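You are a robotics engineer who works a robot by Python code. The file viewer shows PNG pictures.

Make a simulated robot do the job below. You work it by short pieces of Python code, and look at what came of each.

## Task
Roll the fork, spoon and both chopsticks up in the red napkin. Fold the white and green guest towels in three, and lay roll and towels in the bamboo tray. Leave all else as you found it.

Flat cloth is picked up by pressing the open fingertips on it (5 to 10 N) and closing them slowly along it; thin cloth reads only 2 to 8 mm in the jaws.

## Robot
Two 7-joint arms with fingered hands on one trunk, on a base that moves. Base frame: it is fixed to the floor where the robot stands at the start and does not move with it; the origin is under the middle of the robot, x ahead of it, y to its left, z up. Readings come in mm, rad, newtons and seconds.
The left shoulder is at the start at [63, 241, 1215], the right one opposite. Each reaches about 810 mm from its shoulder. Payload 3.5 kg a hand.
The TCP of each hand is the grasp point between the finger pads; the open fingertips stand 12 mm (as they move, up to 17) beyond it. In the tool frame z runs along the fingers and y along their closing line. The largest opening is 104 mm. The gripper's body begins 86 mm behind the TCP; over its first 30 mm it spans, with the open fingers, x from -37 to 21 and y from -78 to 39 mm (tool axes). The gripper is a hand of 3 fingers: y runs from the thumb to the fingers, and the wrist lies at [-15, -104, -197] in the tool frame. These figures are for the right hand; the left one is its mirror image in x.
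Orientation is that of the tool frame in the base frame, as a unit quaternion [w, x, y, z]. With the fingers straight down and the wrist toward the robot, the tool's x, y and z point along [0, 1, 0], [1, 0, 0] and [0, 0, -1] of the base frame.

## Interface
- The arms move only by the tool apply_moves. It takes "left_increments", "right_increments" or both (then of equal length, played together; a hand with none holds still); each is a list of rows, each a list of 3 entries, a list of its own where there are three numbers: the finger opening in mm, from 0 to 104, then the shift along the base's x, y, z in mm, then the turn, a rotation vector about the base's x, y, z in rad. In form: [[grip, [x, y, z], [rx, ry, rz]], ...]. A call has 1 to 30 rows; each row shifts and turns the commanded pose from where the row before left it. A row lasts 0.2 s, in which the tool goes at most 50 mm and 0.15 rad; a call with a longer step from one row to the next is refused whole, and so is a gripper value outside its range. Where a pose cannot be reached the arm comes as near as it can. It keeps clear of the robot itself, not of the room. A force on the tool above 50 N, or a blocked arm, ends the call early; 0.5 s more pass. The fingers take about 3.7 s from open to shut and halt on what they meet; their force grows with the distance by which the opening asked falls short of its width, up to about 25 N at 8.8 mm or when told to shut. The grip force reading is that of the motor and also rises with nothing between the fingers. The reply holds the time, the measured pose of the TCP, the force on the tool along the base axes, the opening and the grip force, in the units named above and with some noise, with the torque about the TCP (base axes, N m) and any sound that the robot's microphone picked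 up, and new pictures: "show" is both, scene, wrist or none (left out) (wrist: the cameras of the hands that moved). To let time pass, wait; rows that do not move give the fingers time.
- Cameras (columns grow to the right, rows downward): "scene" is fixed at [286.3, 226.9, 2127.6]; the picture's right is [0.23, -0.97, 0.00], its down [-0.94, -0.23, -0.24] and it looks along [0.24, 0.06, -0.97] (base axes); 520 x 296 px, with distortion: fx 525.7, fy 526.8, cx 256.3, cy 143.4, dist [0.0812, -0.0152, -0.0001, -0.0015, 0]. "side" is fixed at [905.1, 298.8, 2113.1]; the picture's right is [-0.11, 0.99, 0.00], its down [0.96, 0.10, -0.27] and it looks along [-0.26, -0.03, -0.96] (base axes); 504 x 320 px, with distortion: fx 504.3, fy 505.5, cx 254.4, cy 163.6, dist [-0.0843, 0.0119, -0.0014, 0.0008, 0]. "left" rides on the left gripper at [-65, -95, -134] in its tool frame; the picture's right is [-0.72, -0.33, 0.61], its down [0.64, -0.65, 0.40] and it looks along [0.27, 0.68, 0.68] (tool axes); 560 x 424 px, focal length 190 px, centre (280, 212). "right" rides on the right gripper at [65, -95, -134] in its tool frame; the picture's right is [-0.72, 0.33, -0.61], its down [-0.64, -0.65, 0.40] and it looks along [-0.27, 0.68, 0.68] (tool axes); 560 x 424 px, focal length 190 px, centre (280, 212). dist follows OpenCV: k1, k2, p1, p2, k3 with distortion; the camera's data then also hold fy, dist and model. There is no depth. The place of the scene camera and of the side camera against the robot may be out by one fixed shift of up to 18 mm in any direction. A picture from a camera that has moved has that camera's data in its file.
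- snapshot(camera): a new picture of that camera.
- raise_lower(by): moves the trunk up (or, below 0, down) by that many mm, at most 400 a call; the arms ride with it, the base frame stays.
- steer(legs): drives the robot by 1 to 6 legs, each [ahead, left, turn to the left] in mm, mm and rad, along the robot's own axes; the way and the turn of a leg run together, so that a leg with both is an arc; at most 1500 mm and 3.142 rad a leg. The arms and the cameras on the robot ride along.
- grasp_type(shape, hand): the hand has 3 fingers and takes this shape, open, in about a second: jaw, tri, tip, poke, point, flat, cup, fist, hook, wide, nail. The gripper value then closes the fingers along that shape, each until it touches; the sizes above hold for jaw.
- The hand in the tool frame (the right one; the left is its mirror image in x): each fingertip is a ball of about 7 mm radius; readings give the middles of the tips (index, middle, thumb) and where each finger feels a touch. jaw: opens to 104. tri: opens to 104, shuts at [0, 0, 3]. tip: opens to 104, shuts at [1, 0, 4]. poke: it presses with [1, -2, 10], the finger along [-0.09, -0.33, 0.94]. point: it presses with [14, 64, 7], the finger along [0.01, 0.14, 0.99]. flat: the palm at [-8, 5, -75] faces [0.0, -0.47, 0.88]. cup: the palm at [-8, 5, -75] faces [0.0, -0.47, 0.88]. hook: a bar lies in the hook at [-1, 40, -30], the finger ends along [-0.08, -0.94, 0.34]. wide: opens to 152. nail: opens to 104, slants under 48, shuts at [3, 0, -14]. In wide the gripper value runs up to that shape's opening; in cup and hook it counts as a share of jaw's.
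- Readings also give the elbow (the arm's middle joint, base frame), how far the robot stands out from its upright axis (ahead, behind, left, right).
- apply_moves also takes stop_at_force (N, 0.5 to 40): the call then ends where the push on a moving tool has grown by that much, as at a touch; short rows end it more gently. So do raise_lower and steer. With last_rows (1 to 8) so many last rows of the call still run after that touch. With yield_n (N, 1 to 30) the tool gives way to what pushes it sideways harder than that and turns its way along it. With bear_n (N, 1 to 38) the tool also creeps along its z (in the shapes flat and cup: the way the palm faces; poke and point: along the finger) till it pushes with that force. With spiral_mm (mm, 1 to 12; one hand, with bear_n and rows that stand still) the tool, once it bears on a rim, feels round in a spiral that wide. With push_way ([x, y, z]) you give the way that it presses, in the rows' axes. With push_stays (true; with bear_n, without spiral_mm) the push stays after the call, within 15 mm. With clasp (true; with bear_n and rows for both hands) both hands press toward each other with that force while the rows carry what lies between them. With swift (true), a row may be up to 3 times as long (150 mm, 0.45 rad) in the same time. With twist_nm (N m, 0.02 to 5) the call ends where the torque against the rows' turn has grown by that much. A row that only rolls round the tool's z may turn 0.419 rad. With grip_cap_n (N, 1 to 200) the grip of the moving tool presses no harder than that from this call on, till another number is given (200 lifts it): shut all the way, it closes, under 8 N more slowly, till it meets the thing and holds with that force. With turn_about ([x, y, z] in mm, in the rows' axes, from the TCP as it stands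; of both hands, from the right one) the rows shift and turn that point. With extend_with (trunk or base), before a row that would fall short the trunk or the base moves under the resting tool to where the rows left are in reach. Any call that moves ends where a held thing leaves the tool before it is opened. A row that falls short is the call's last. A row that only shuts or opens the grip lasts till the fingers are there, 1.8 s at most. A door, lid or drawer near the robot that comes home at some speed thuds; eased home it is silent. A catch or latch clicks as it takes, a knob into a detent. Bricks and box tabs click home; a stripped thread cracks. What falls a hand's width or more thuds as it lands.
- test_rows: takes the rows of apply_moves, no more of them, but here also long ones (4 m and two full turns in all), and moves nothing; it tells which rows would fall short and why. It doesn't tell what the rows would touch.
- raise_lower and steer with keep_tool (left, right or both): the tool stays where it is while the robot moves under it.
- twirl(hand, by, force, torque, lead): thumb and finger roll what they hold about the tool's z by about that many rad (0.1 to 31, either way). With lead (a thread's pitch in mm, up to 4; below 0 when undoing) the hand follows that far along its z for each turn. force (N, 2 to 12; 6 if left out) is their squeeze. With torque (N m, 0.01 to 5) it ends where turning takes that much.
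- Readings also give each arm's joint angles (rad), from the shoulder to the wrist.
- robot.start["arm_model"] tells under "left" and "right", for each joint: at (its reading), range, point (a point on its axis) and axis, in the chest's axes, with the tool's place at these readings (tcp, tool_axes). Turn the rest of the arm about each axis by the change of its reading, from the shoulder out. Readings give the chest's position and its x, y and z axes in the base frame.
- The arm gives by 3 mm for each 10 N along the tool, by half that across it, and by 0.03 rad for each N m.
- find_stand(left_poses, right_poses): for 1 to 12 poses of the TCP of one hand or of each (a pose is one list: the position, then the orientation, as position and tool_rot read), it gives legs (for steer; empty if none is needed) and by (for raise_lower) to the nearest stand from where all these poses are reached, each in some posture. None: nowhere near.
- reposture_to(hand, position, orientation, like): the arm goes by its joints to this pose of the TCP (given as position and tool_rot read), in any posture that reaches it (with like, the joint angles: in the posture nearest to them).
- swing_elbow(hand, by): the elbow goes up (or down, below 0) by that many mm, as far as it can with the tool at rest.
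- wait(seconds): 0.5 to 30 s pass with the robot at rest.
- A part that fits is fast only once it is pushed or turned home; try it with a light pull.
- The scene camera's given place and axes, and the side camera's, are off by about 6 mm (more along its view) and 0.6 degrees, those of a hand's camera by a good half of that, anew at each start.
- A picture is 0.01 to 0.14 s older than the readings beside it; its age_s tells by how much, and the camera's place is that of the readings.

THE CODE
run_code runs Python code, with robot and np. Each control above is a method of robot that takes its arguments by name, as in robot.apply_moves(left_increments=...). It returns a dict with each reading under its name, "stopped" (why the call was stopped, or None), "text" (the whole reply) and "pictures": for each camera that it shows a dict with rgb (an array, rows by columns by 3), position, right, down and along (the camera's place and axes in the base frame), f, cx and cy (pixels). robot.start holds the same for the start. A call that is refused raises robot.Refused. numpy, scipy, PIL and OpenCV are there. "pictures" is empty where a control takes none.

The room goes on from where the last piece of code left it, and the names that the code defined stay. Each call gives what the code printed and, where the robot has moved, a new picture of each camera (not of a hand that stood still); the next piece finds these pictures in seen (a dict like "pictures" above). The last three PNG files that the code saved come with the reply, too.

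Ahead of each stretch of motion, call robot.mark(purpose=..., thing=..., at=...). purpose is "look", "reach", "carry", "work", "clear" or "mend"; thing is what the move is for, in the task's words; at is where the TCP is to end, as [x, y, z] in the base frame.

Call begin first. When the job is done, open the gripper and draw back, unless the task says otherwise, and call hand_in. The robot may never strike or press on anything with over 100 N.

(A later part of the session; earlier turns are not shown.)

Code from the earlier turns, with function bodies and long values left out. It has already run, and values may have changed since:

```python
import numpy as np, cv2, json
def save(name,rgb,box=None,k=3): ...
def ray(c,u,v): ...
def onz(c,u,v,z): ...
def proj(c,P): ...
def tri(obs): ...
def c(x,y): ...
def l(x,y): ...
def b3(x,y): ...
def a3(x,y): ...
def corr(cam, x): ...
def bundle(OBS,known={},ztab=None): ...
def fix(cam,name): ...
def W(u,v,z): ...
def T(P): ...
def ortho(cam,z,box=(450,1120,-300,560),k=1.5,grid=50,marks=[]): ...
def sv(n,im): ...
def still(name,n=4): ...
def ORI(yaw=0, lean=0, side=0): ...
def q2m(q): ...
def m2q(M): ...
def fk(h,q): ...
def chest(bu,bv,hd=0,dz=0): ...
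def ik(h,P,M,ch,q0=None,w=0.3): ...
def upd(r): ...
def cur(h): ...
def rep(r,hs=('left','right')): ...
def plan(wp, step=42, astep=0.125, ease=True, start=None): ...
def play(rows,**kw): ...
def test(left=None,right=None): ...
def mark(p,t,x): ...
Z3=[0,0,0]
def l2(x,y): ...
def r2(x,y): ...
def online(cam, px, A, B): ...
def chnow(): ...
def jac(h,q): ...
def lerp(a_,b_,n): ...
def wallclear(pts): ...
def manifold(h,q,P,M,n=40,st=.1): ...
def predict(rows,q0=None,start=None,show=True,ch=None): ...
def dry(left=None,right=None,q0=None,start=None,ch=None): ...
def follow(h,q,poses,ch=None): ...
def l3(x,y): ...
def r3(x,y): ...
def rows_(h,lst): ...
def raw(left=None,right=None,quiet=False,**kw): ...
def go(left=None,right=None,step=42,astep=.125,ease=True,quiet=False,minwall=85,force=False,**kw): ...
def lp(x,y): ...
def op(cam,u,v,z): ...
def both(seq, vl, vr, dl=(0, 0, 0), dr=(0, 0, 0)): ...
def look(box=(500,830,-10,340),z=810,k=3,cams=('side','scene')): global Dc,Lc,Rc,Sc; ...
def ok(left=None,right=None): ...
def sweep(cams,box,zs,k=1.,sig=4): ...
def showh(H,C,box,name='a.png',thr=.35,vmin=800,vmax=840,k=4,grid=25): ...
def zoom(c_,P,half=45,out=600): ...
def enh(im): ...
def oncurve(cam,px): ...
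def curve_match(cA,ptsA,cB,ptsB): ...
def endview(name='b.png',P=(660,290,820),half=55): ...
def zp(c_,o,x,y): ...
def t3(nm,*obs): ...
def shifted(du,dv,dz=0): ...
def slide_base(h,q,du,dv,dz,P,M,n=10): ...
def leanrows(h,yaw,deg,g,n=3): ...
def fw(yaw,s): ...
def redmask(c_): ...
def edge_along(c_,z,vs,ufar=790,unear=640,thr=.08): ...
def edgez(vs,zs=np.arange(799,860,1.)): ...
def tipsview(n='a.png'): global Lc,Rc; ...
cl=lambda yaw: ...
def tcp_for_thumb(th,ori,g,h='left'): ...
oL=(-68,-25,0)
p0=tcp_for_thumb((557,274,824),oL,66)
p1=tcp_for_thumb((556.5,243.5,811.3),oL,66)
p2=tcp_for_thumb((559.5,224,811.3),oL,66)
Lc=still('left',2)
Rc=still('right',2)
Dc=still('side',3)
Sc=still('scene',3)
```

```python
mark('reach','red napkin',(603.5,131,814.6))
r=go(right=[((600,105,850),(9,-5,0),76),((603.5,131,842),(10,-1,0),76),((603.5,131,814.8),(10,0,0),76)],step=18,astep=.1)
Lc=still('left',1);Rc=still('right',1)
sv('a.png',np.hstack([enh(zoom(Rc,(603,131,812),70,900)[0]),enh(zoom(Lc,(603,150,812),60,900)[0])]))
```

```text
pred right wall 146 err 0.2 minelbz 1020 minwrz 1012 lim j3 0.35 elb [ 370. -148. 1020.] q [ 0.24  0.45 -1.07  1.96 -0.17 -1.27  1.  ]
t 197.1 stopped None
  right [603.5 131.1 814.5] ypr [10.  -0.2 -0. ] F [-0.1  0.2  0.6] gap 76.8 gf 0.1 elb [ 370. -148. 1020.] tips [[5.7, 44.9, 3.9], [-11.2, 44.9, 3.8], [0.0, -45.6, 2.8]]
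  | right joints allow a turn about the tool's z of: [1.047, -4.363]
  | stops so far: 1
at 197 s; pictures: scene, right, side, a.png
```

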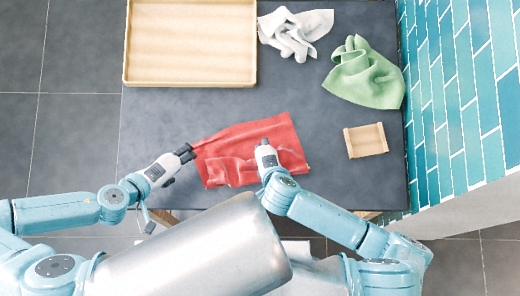

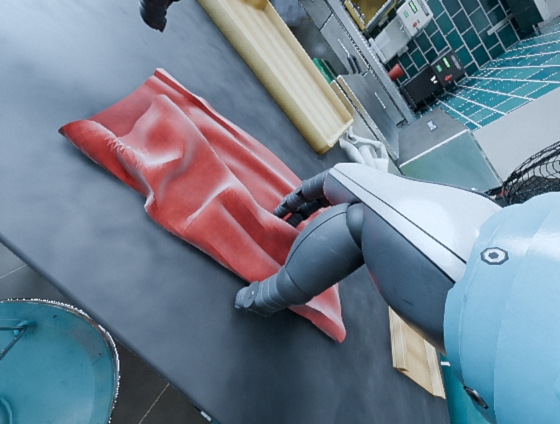

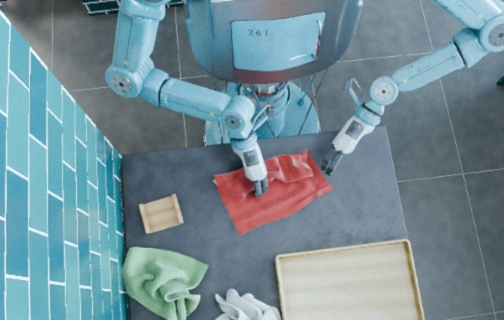

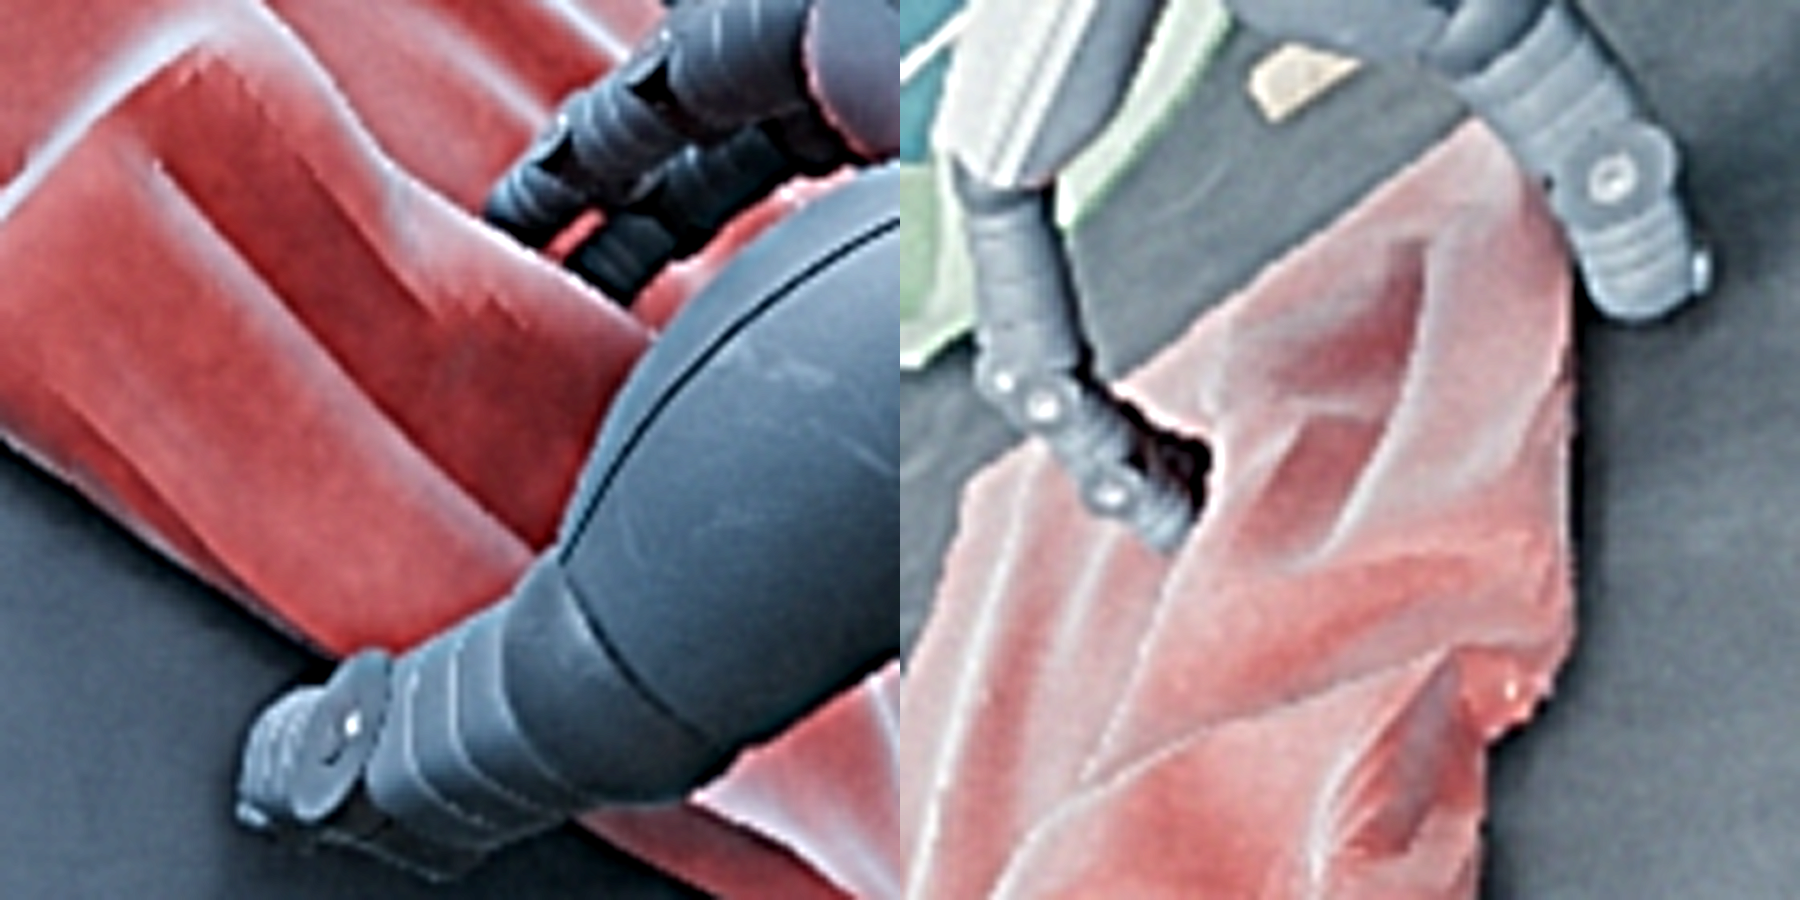

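```python
mark('work','red napkin',(611,132,815))
r=raw(right=[(66,fw(10,1)),(56,fw(10,2)),(46,fw(10,2)),(36,fw(10,2)),(28,fw(10,1))],grip_cap_n=8)
Lc=still('left',1);Rc=still('right',1)
sv('a.png',np.hstack([enh(zoom(Rc,(606,170,812),100,900)[0]),enh(zoom(Lc,(603,200,812),75,900)[0])]))
```

```text
t 199.4 stopped None
  right [611.3 132.  814.5] ypr [10.  -0.2 -0. ] F [0.1 0.1 1.1] gap 27.6 gf 4.0 elb [ 378. -148. 1021.] tips [[6.2, 16.1, 3.1], [-10.7, 19.3, 2.9], [-0.4, -16.9, 0.9]]
  | right joints allow a turn about the tool's z of: [1.047, -4.363]
  | stops so far: 1
at 200 s; pictures: scene, right, side, a.png
```

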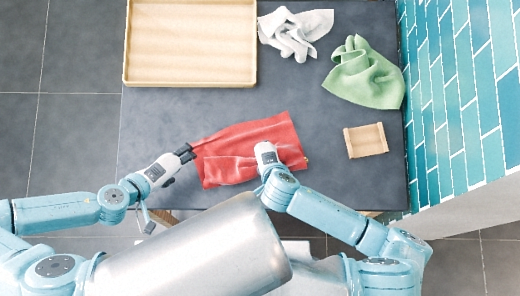

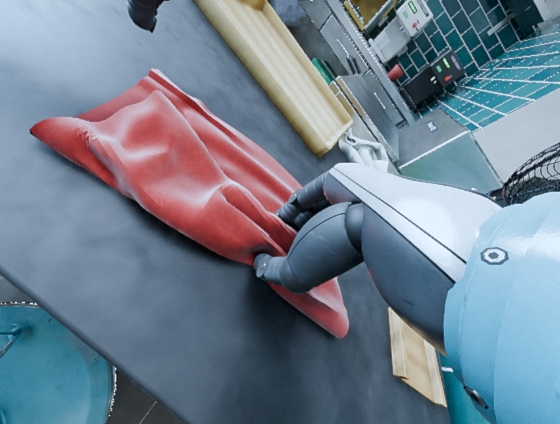

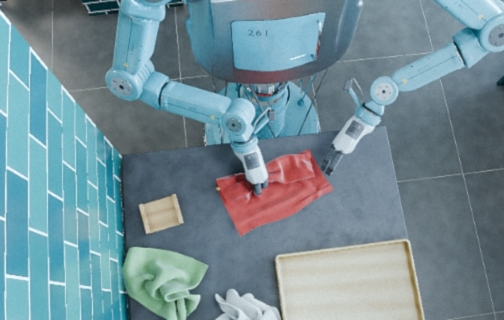

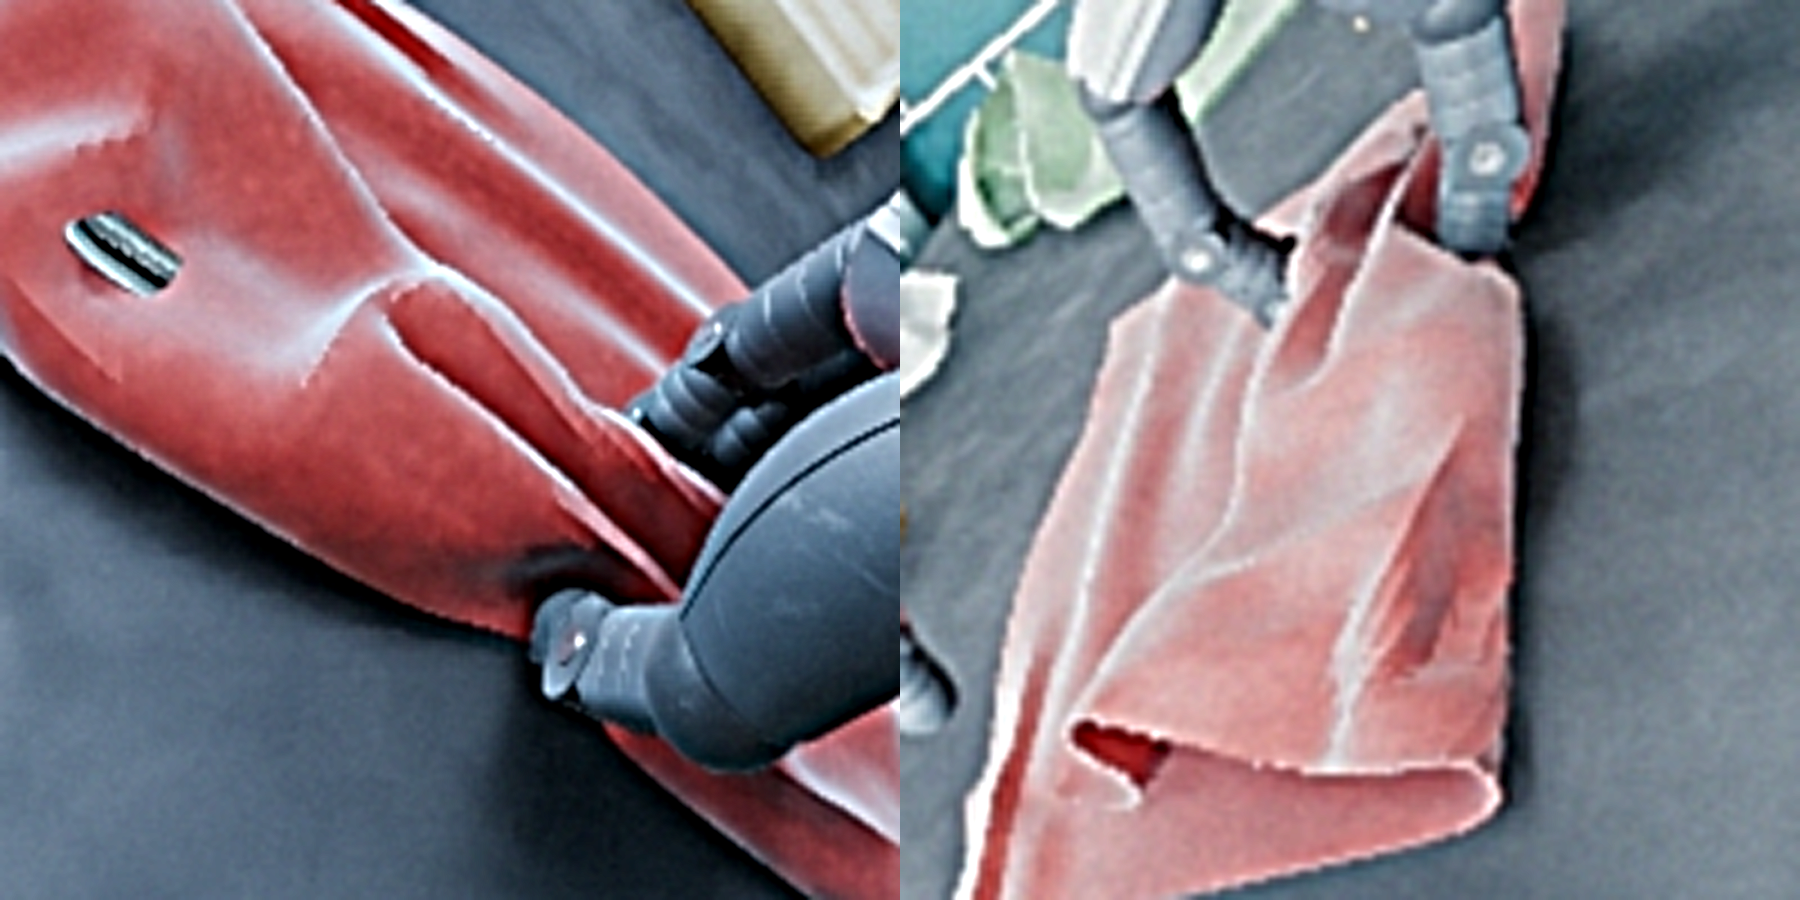

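```python
ims=[]
for i in range(2):
    Lc=still('left',1);Rc=still('right',1)
    ims.append(np.hstack([enh(zoom(Rc,(590,200,812),80,700)[0]),enh(zoom(Lc,(595,200,812),60,700)[0])]))
sv('a.png',np.vstack(ims))
Dc=still('side',2);Sc=still('scene',2)
sv('b.png',np.hstack([enh(ortho(c_,812,(520,790,-20,350),2.6,50)) for c_ in (Dc,Sc)]))
```

```text
at 201 s; pictures: a.png, b.png
```

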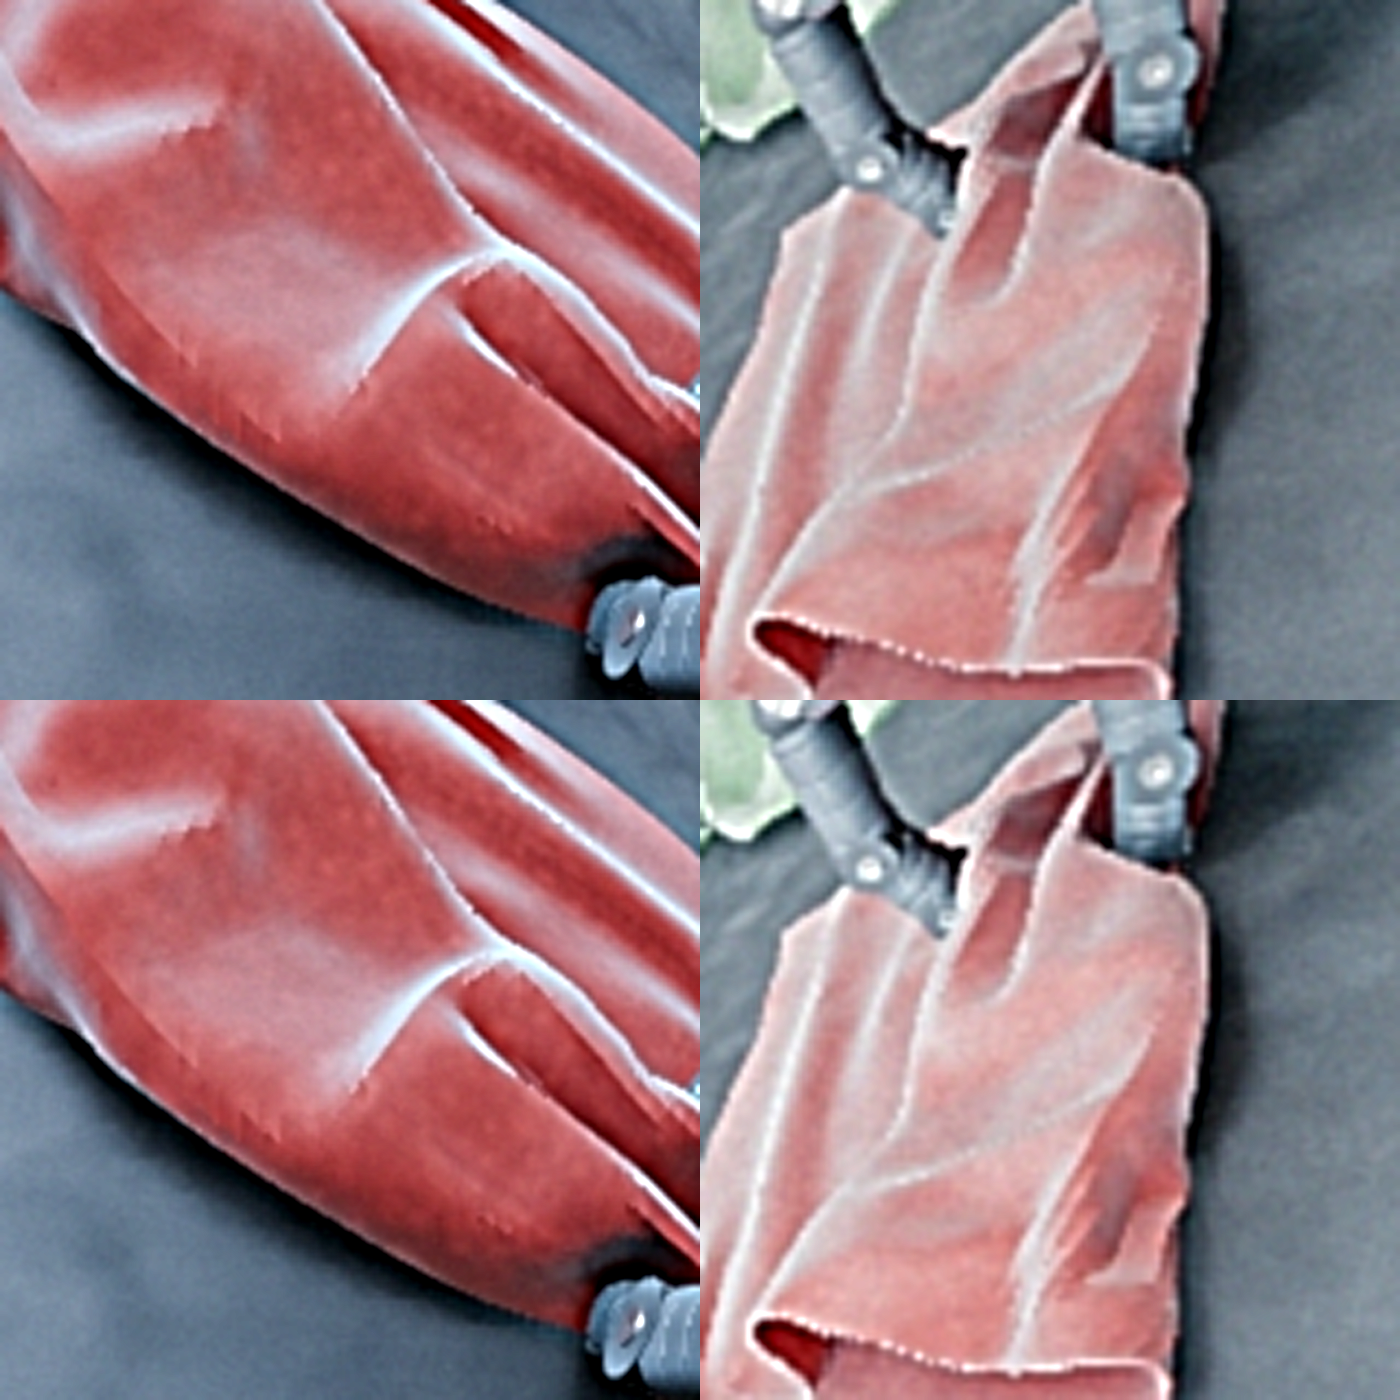

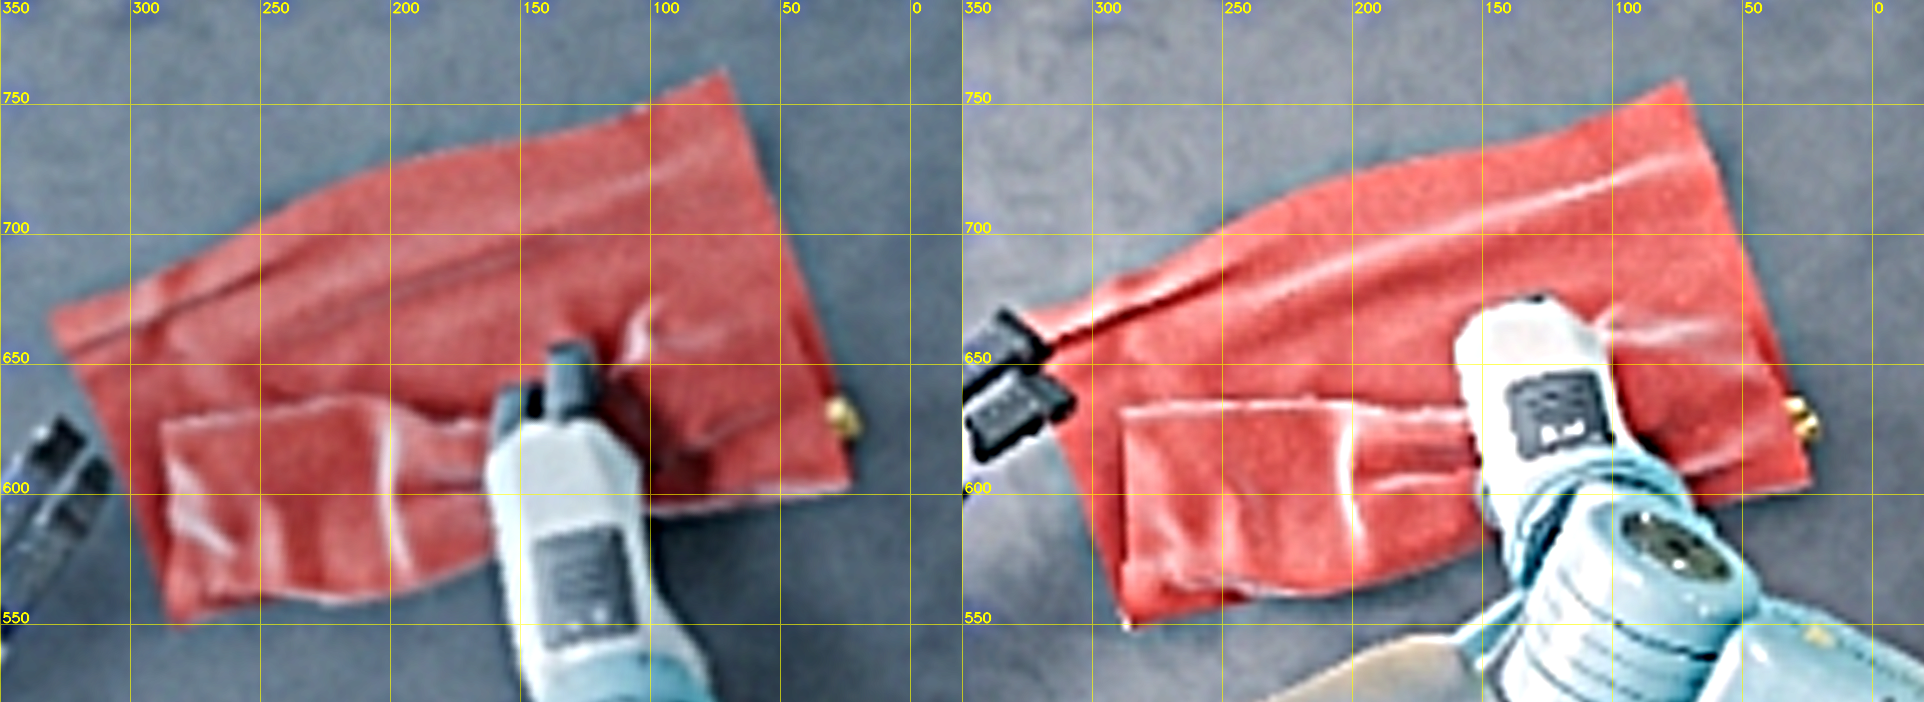

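```python
r=raw(right=[(20,Z3),(12,Z3),(6,Z3),(6,Z3)],grip_cap_n=9)
r=go(right=[((610,132,826),(11,6,0),6)],step=7,astep=.06)
Lc=still('left',1);Rc=still('right',1);Dc=still('side',1);Sc=still('scene',1)
sv('a.png',np.hstack([enh(zoom(Rc,(606,150,820),130,900)[0]),enh(zoom(Lc,(603,200,820),75,900)[0])]))
sv('b.png',np.hstack([enh(ortho(c_,815,(520,790,-20,350),2.6,50)) for c_ in (Dc,Sc)]))
```

```text
t 202.2 stopped None
  right [611.2 132.  814.3] ypr [10.  -0.2 -0. ] F [-0.1 -0.3  1.4] gap 14.2 gf 6.2 elb [ 378. -148. 1021.] tips [[6.3, 11.7, 3.0], [-11.0, 11.9, 2.8], [0.2, -11.8, 1.3]]
  | left_mean force: [0.23, -0.14, 0.59]
  | right_mean force: [0.0, -0.15, 1.96]
  | right joints allow a turn about the tool's z of: [1.047, -4.363]
  | stops so far: 1
  pred right wall 134 err 0.2 minelbz 1022 minwrz 1016 lim j3 0.56 elb [ 395. -143. 1025.] q [ 0.33  0.43 -1.05  1.96  0.01 -1.36  0.93]
t 203.7 stopped None
  right [609.9 131.9 826.3] ypr [11.2  6.  -0. ] F [-0.6  0.  -0.5] gap 11.0 gf 9.3 elb [ 395. -144. 1024.] tips [[5.9, 9.7, 2.7], [-11.0, 10.4, 3.4], [0.1, -11.1, 2.7]]
  | right_touch: [[5.5, 3.7, 1.6], -, [-0.6, -3.9, 1.3]]
  | right joints allow a turn about the tool's z of: [1.222, -4.014]
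  | stops so far: 1
at 204 s; pictures: scene, right, side, a.png, b.png
```

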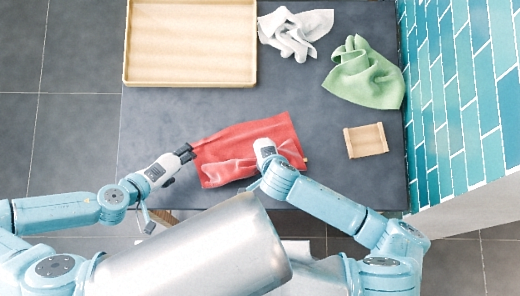

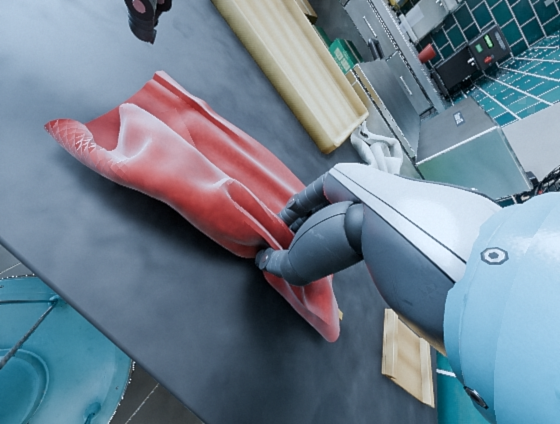

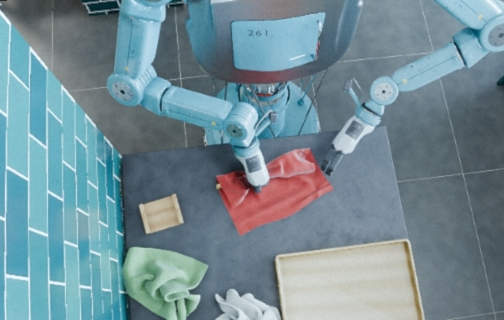

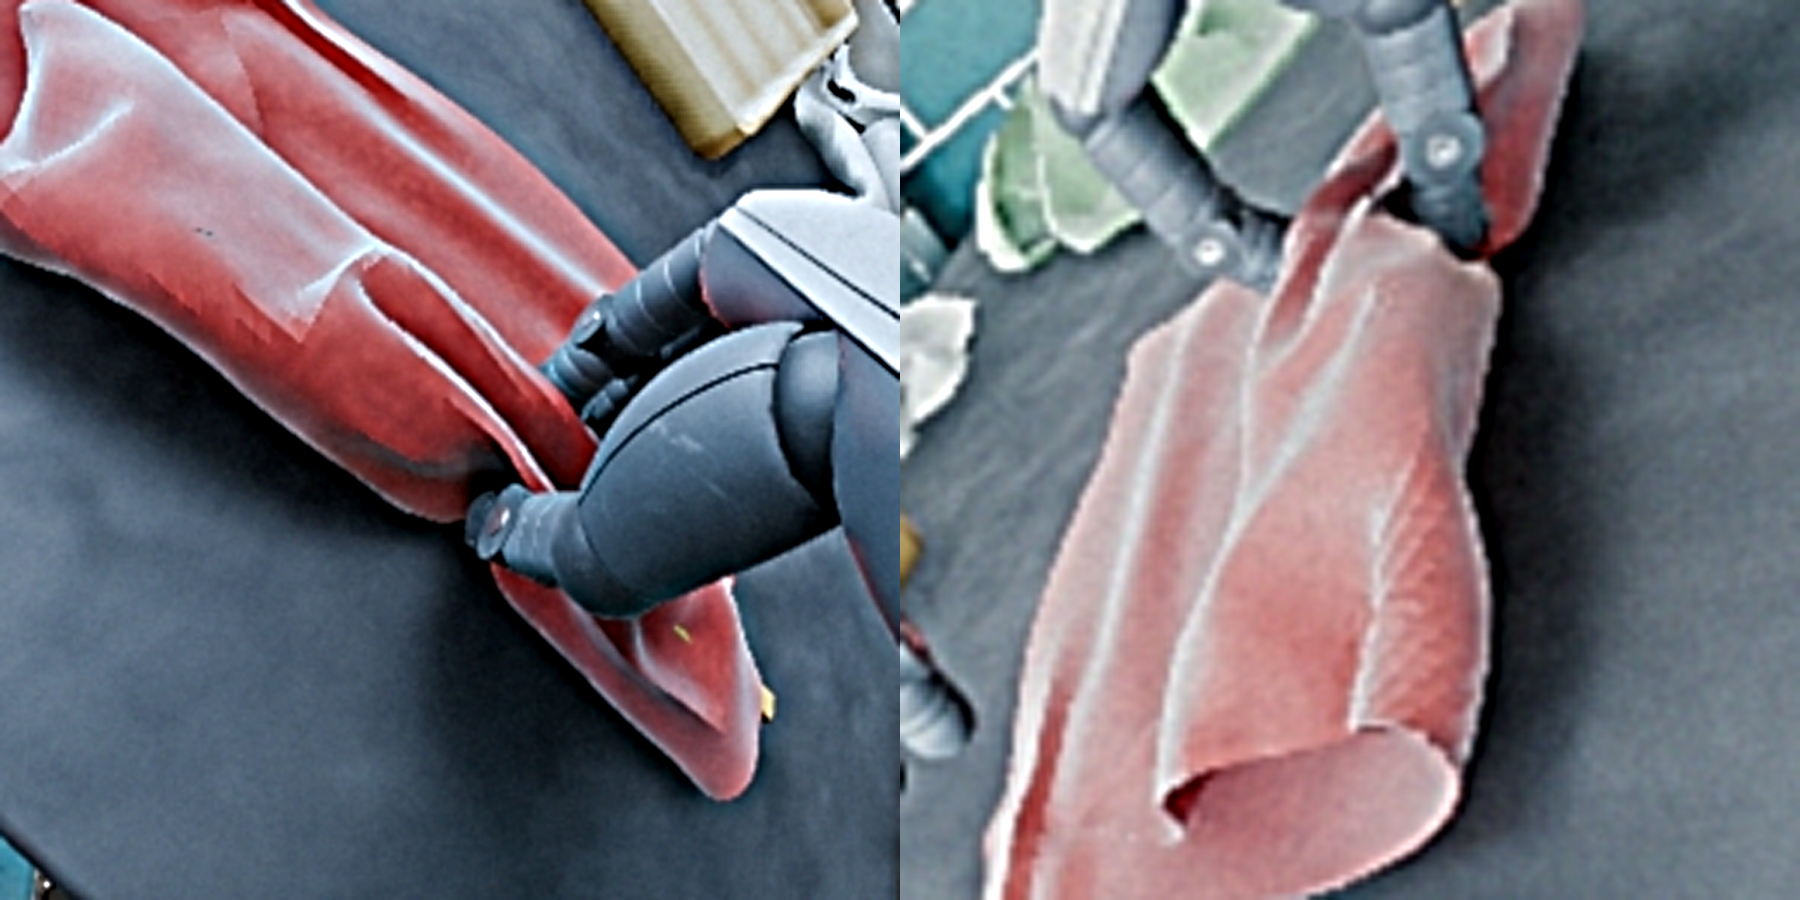

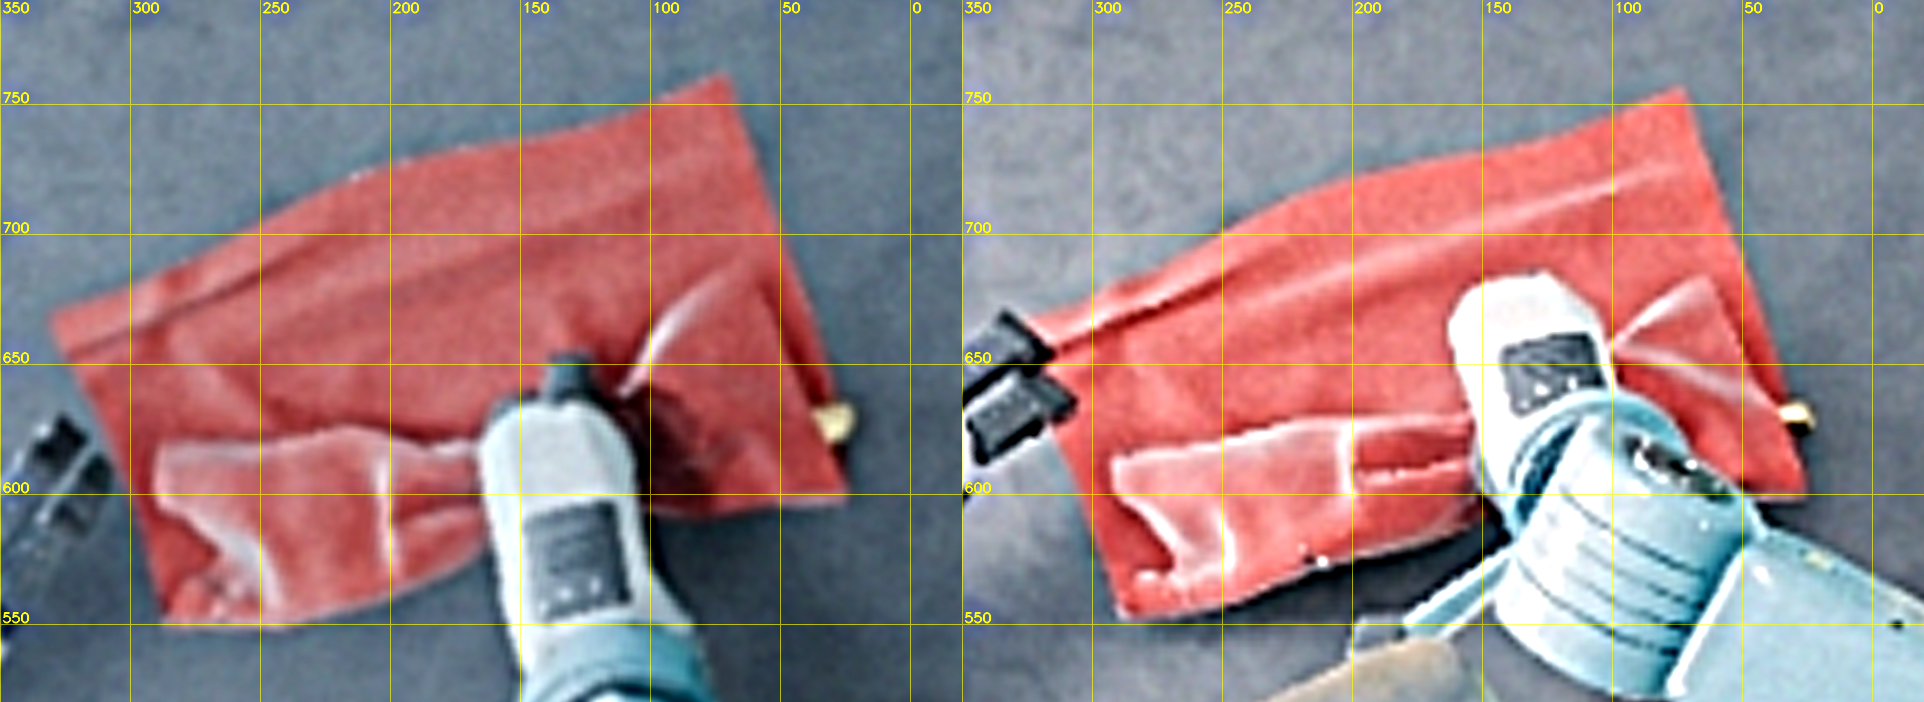

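```python
mark('work','red napkin',(622,134,848))
r=go(right=[((610,132,842),(11,22,0),6),((616,133,849),(11,46,0),6)],step=10,astep=.09)
def look2():
    global Lc,Rc,Dc,Sc
    Lc=still('left',1);Rc=still('right',1);Dc=still('side',1);Sc=still('scene',1)
    sv('a.png',np.hstack([enh(zoom(Rc,(620,160,830),150,900)[0]),enh(zoom(Lc,(620,210,830),90,900)[0])]))
    sv('b.png',np.hstack([enh(ortho(c_,825,(520,790,-20,350),2.6,50)) for c_ in (Dc,Sc)]))
look2()
```

```text
pred right wall 130 err 0.2 minelbz 1026 minwrz 1041 lim j5 0.20 elb [ 488.  -66. 1053.] q [ 0.65  0.16 -0.89  1.42  0.64 -1.81  0.66]
t 206.9 stopped None
  right [615.6 133.4 848.8] ypr [11.2 46.3  0.2] F [-1.3 -0.4  1. ] gap 5.3 gf 2.1 elb [ 496.  -73. 1061.] tips [[5.8, 6.7, 3.0], [-12.2, 5.9, 3.6], [1.1, -7.4, 2.4]]
  | right joints allow a turn about the tool's z of: [1.396, -1.396]
  | stops so far: 1
at 207 s; pictures: scene, right, side, a.png, b.png
```

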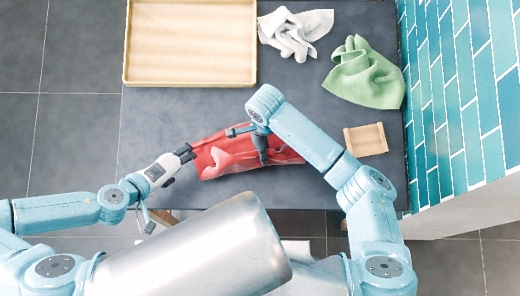

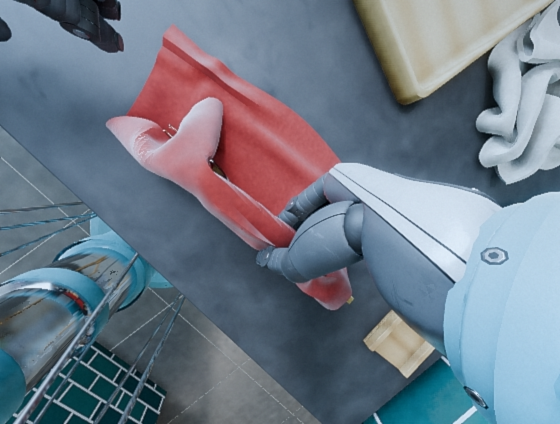

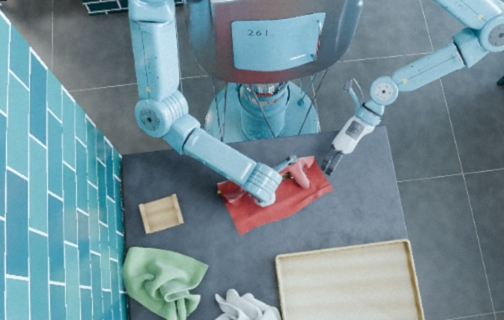

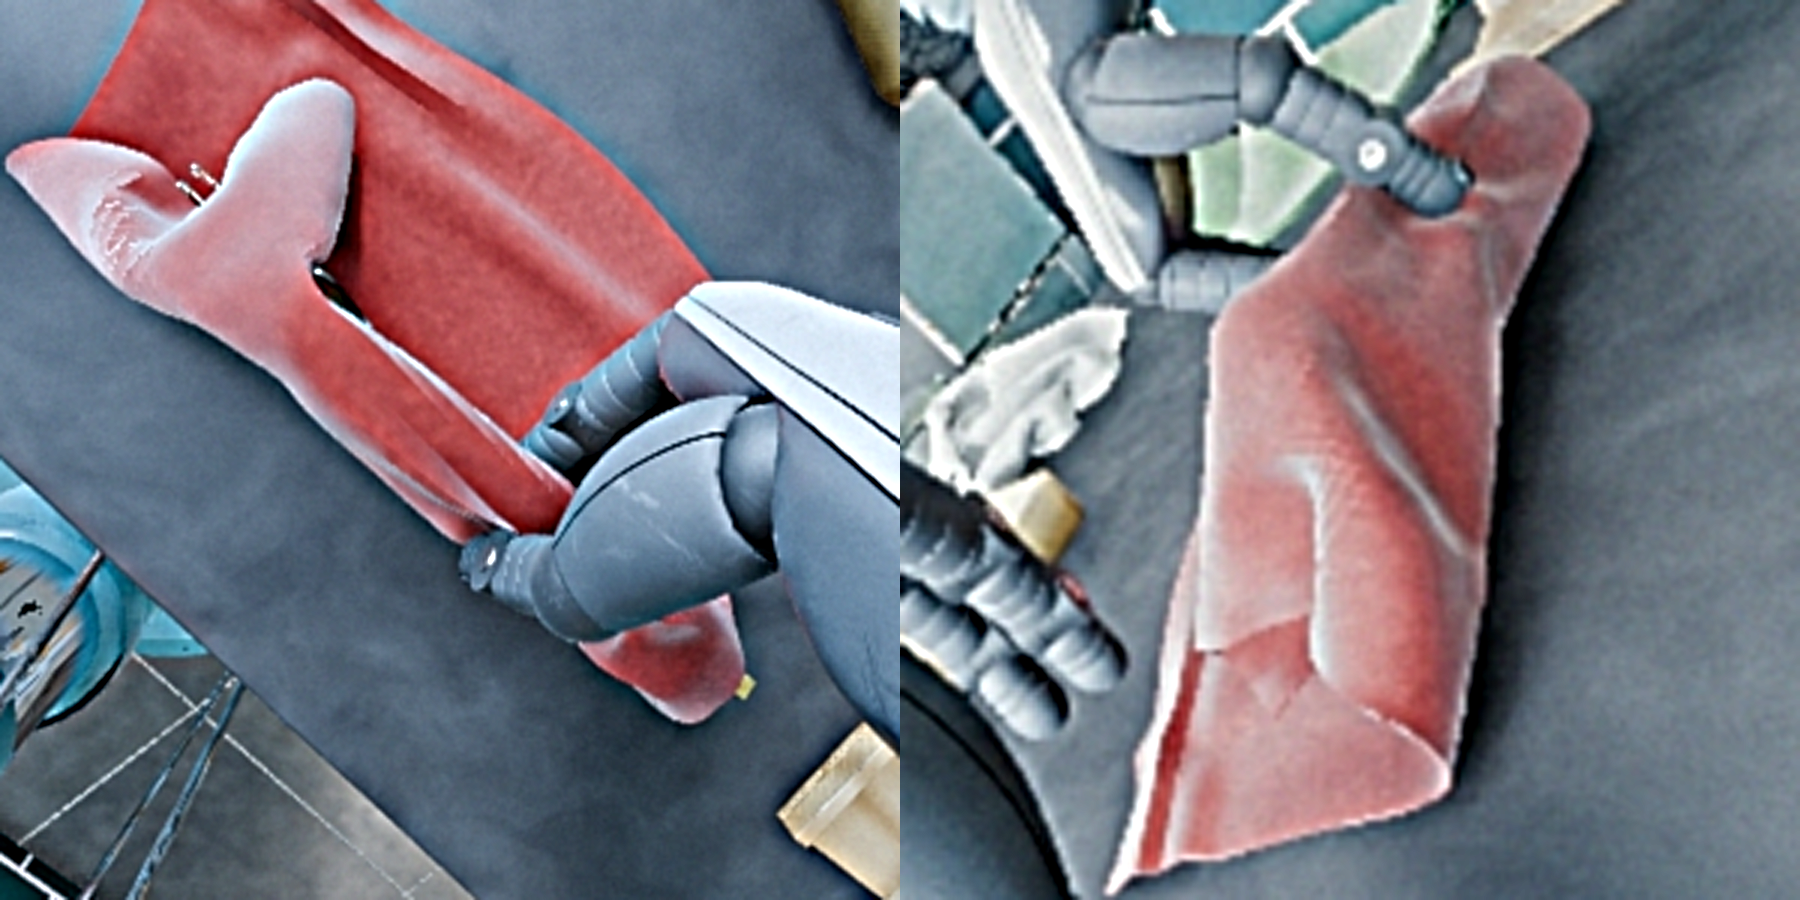

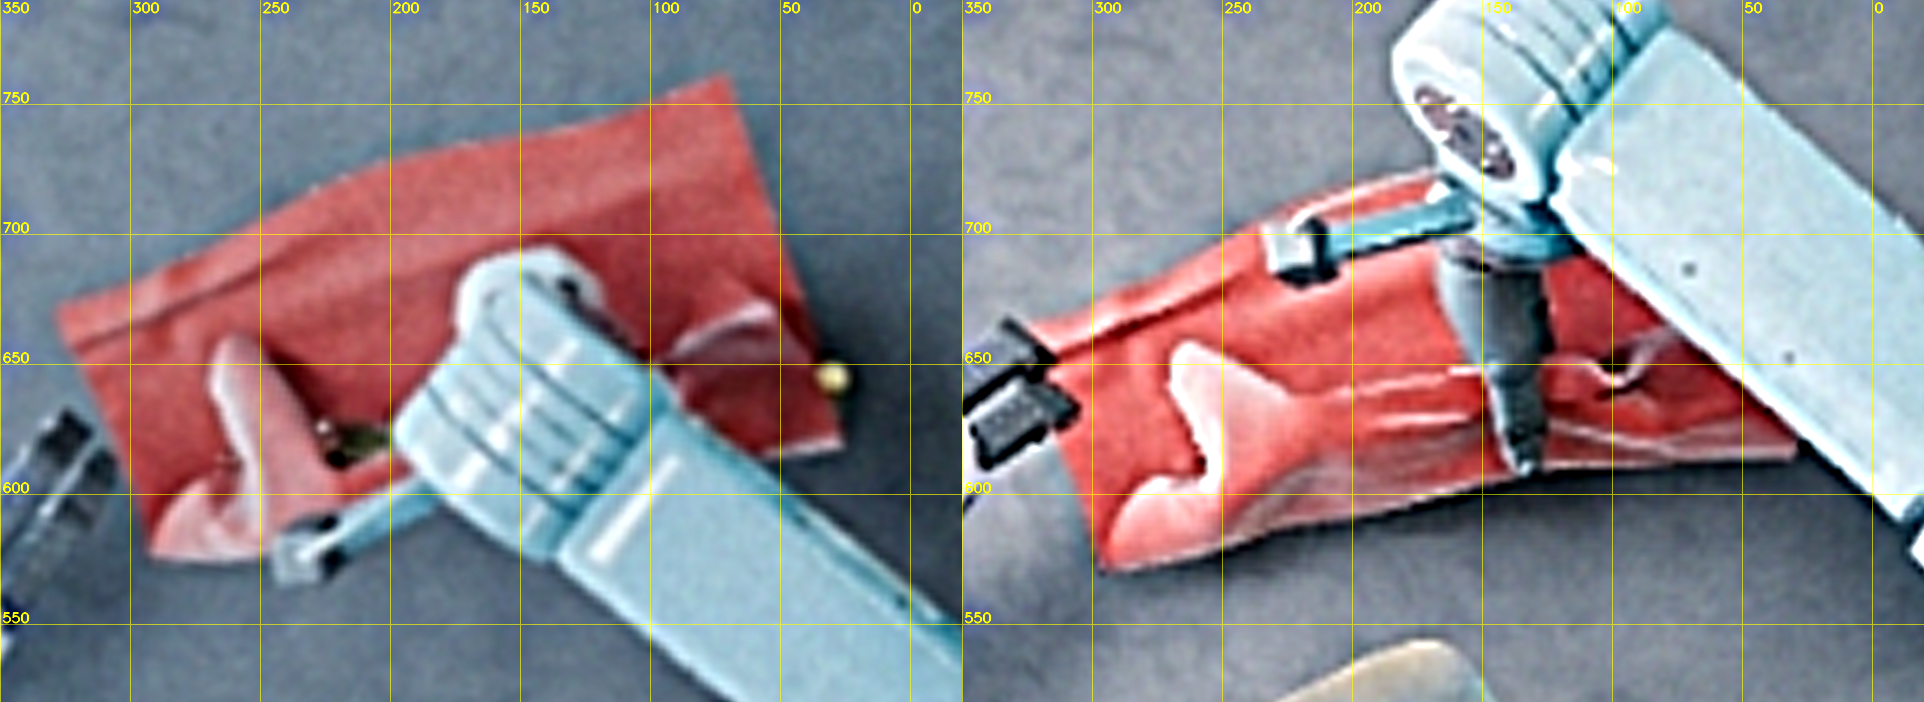

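```python
r=raw(right=[(0,Z3),(0,Z3)],grip_cap_n=8)
Lc=still('left',1);Rc=still('right',2);Dc=still('side',2);Sc=still('scene',2)
z1,o1=zoom(Rc,(615,225,825),70,900);z2,o2=zoom(Rc,(635,60,825),45,900)
z3,o3=zoom(Dc,(625,150,825),65,900);z4,o4=zoom(Sc,(625,150,825),65,900)
sv('a.png',np.hstack([enh(z1),enh(z2)]));sv('b.png',np.hstack([enh(z3),enh(z4)]))
z5,o5=zoom(Lc,(625,170,825),70,1100);sv('c.png',enh(z5))
```

```text
t 208.6 stopped None
  right [615.7 133.3 848.8] ypr [11.2 46.2  0.3] F [-1.3 -0.3  1.1] gap 0.6 gf 8.1 elb [ 496.  -73. 1061.] tips [[5.9, 6.1, 4.2], [-10.7, 4.8, 3.0], [-0.5, -8.3, 2.1]]
  | left_mean force: [0.14, -0.73, 0.62]
  | right_mean force: [-1.23, -0.72, 1.18]
  | right joints allow a turn about the tool's z of: [1.396, -1.396]
  | stops so far: 1
at 210 s; pictures: scene, right, side, a.png, b.png, c.png
```

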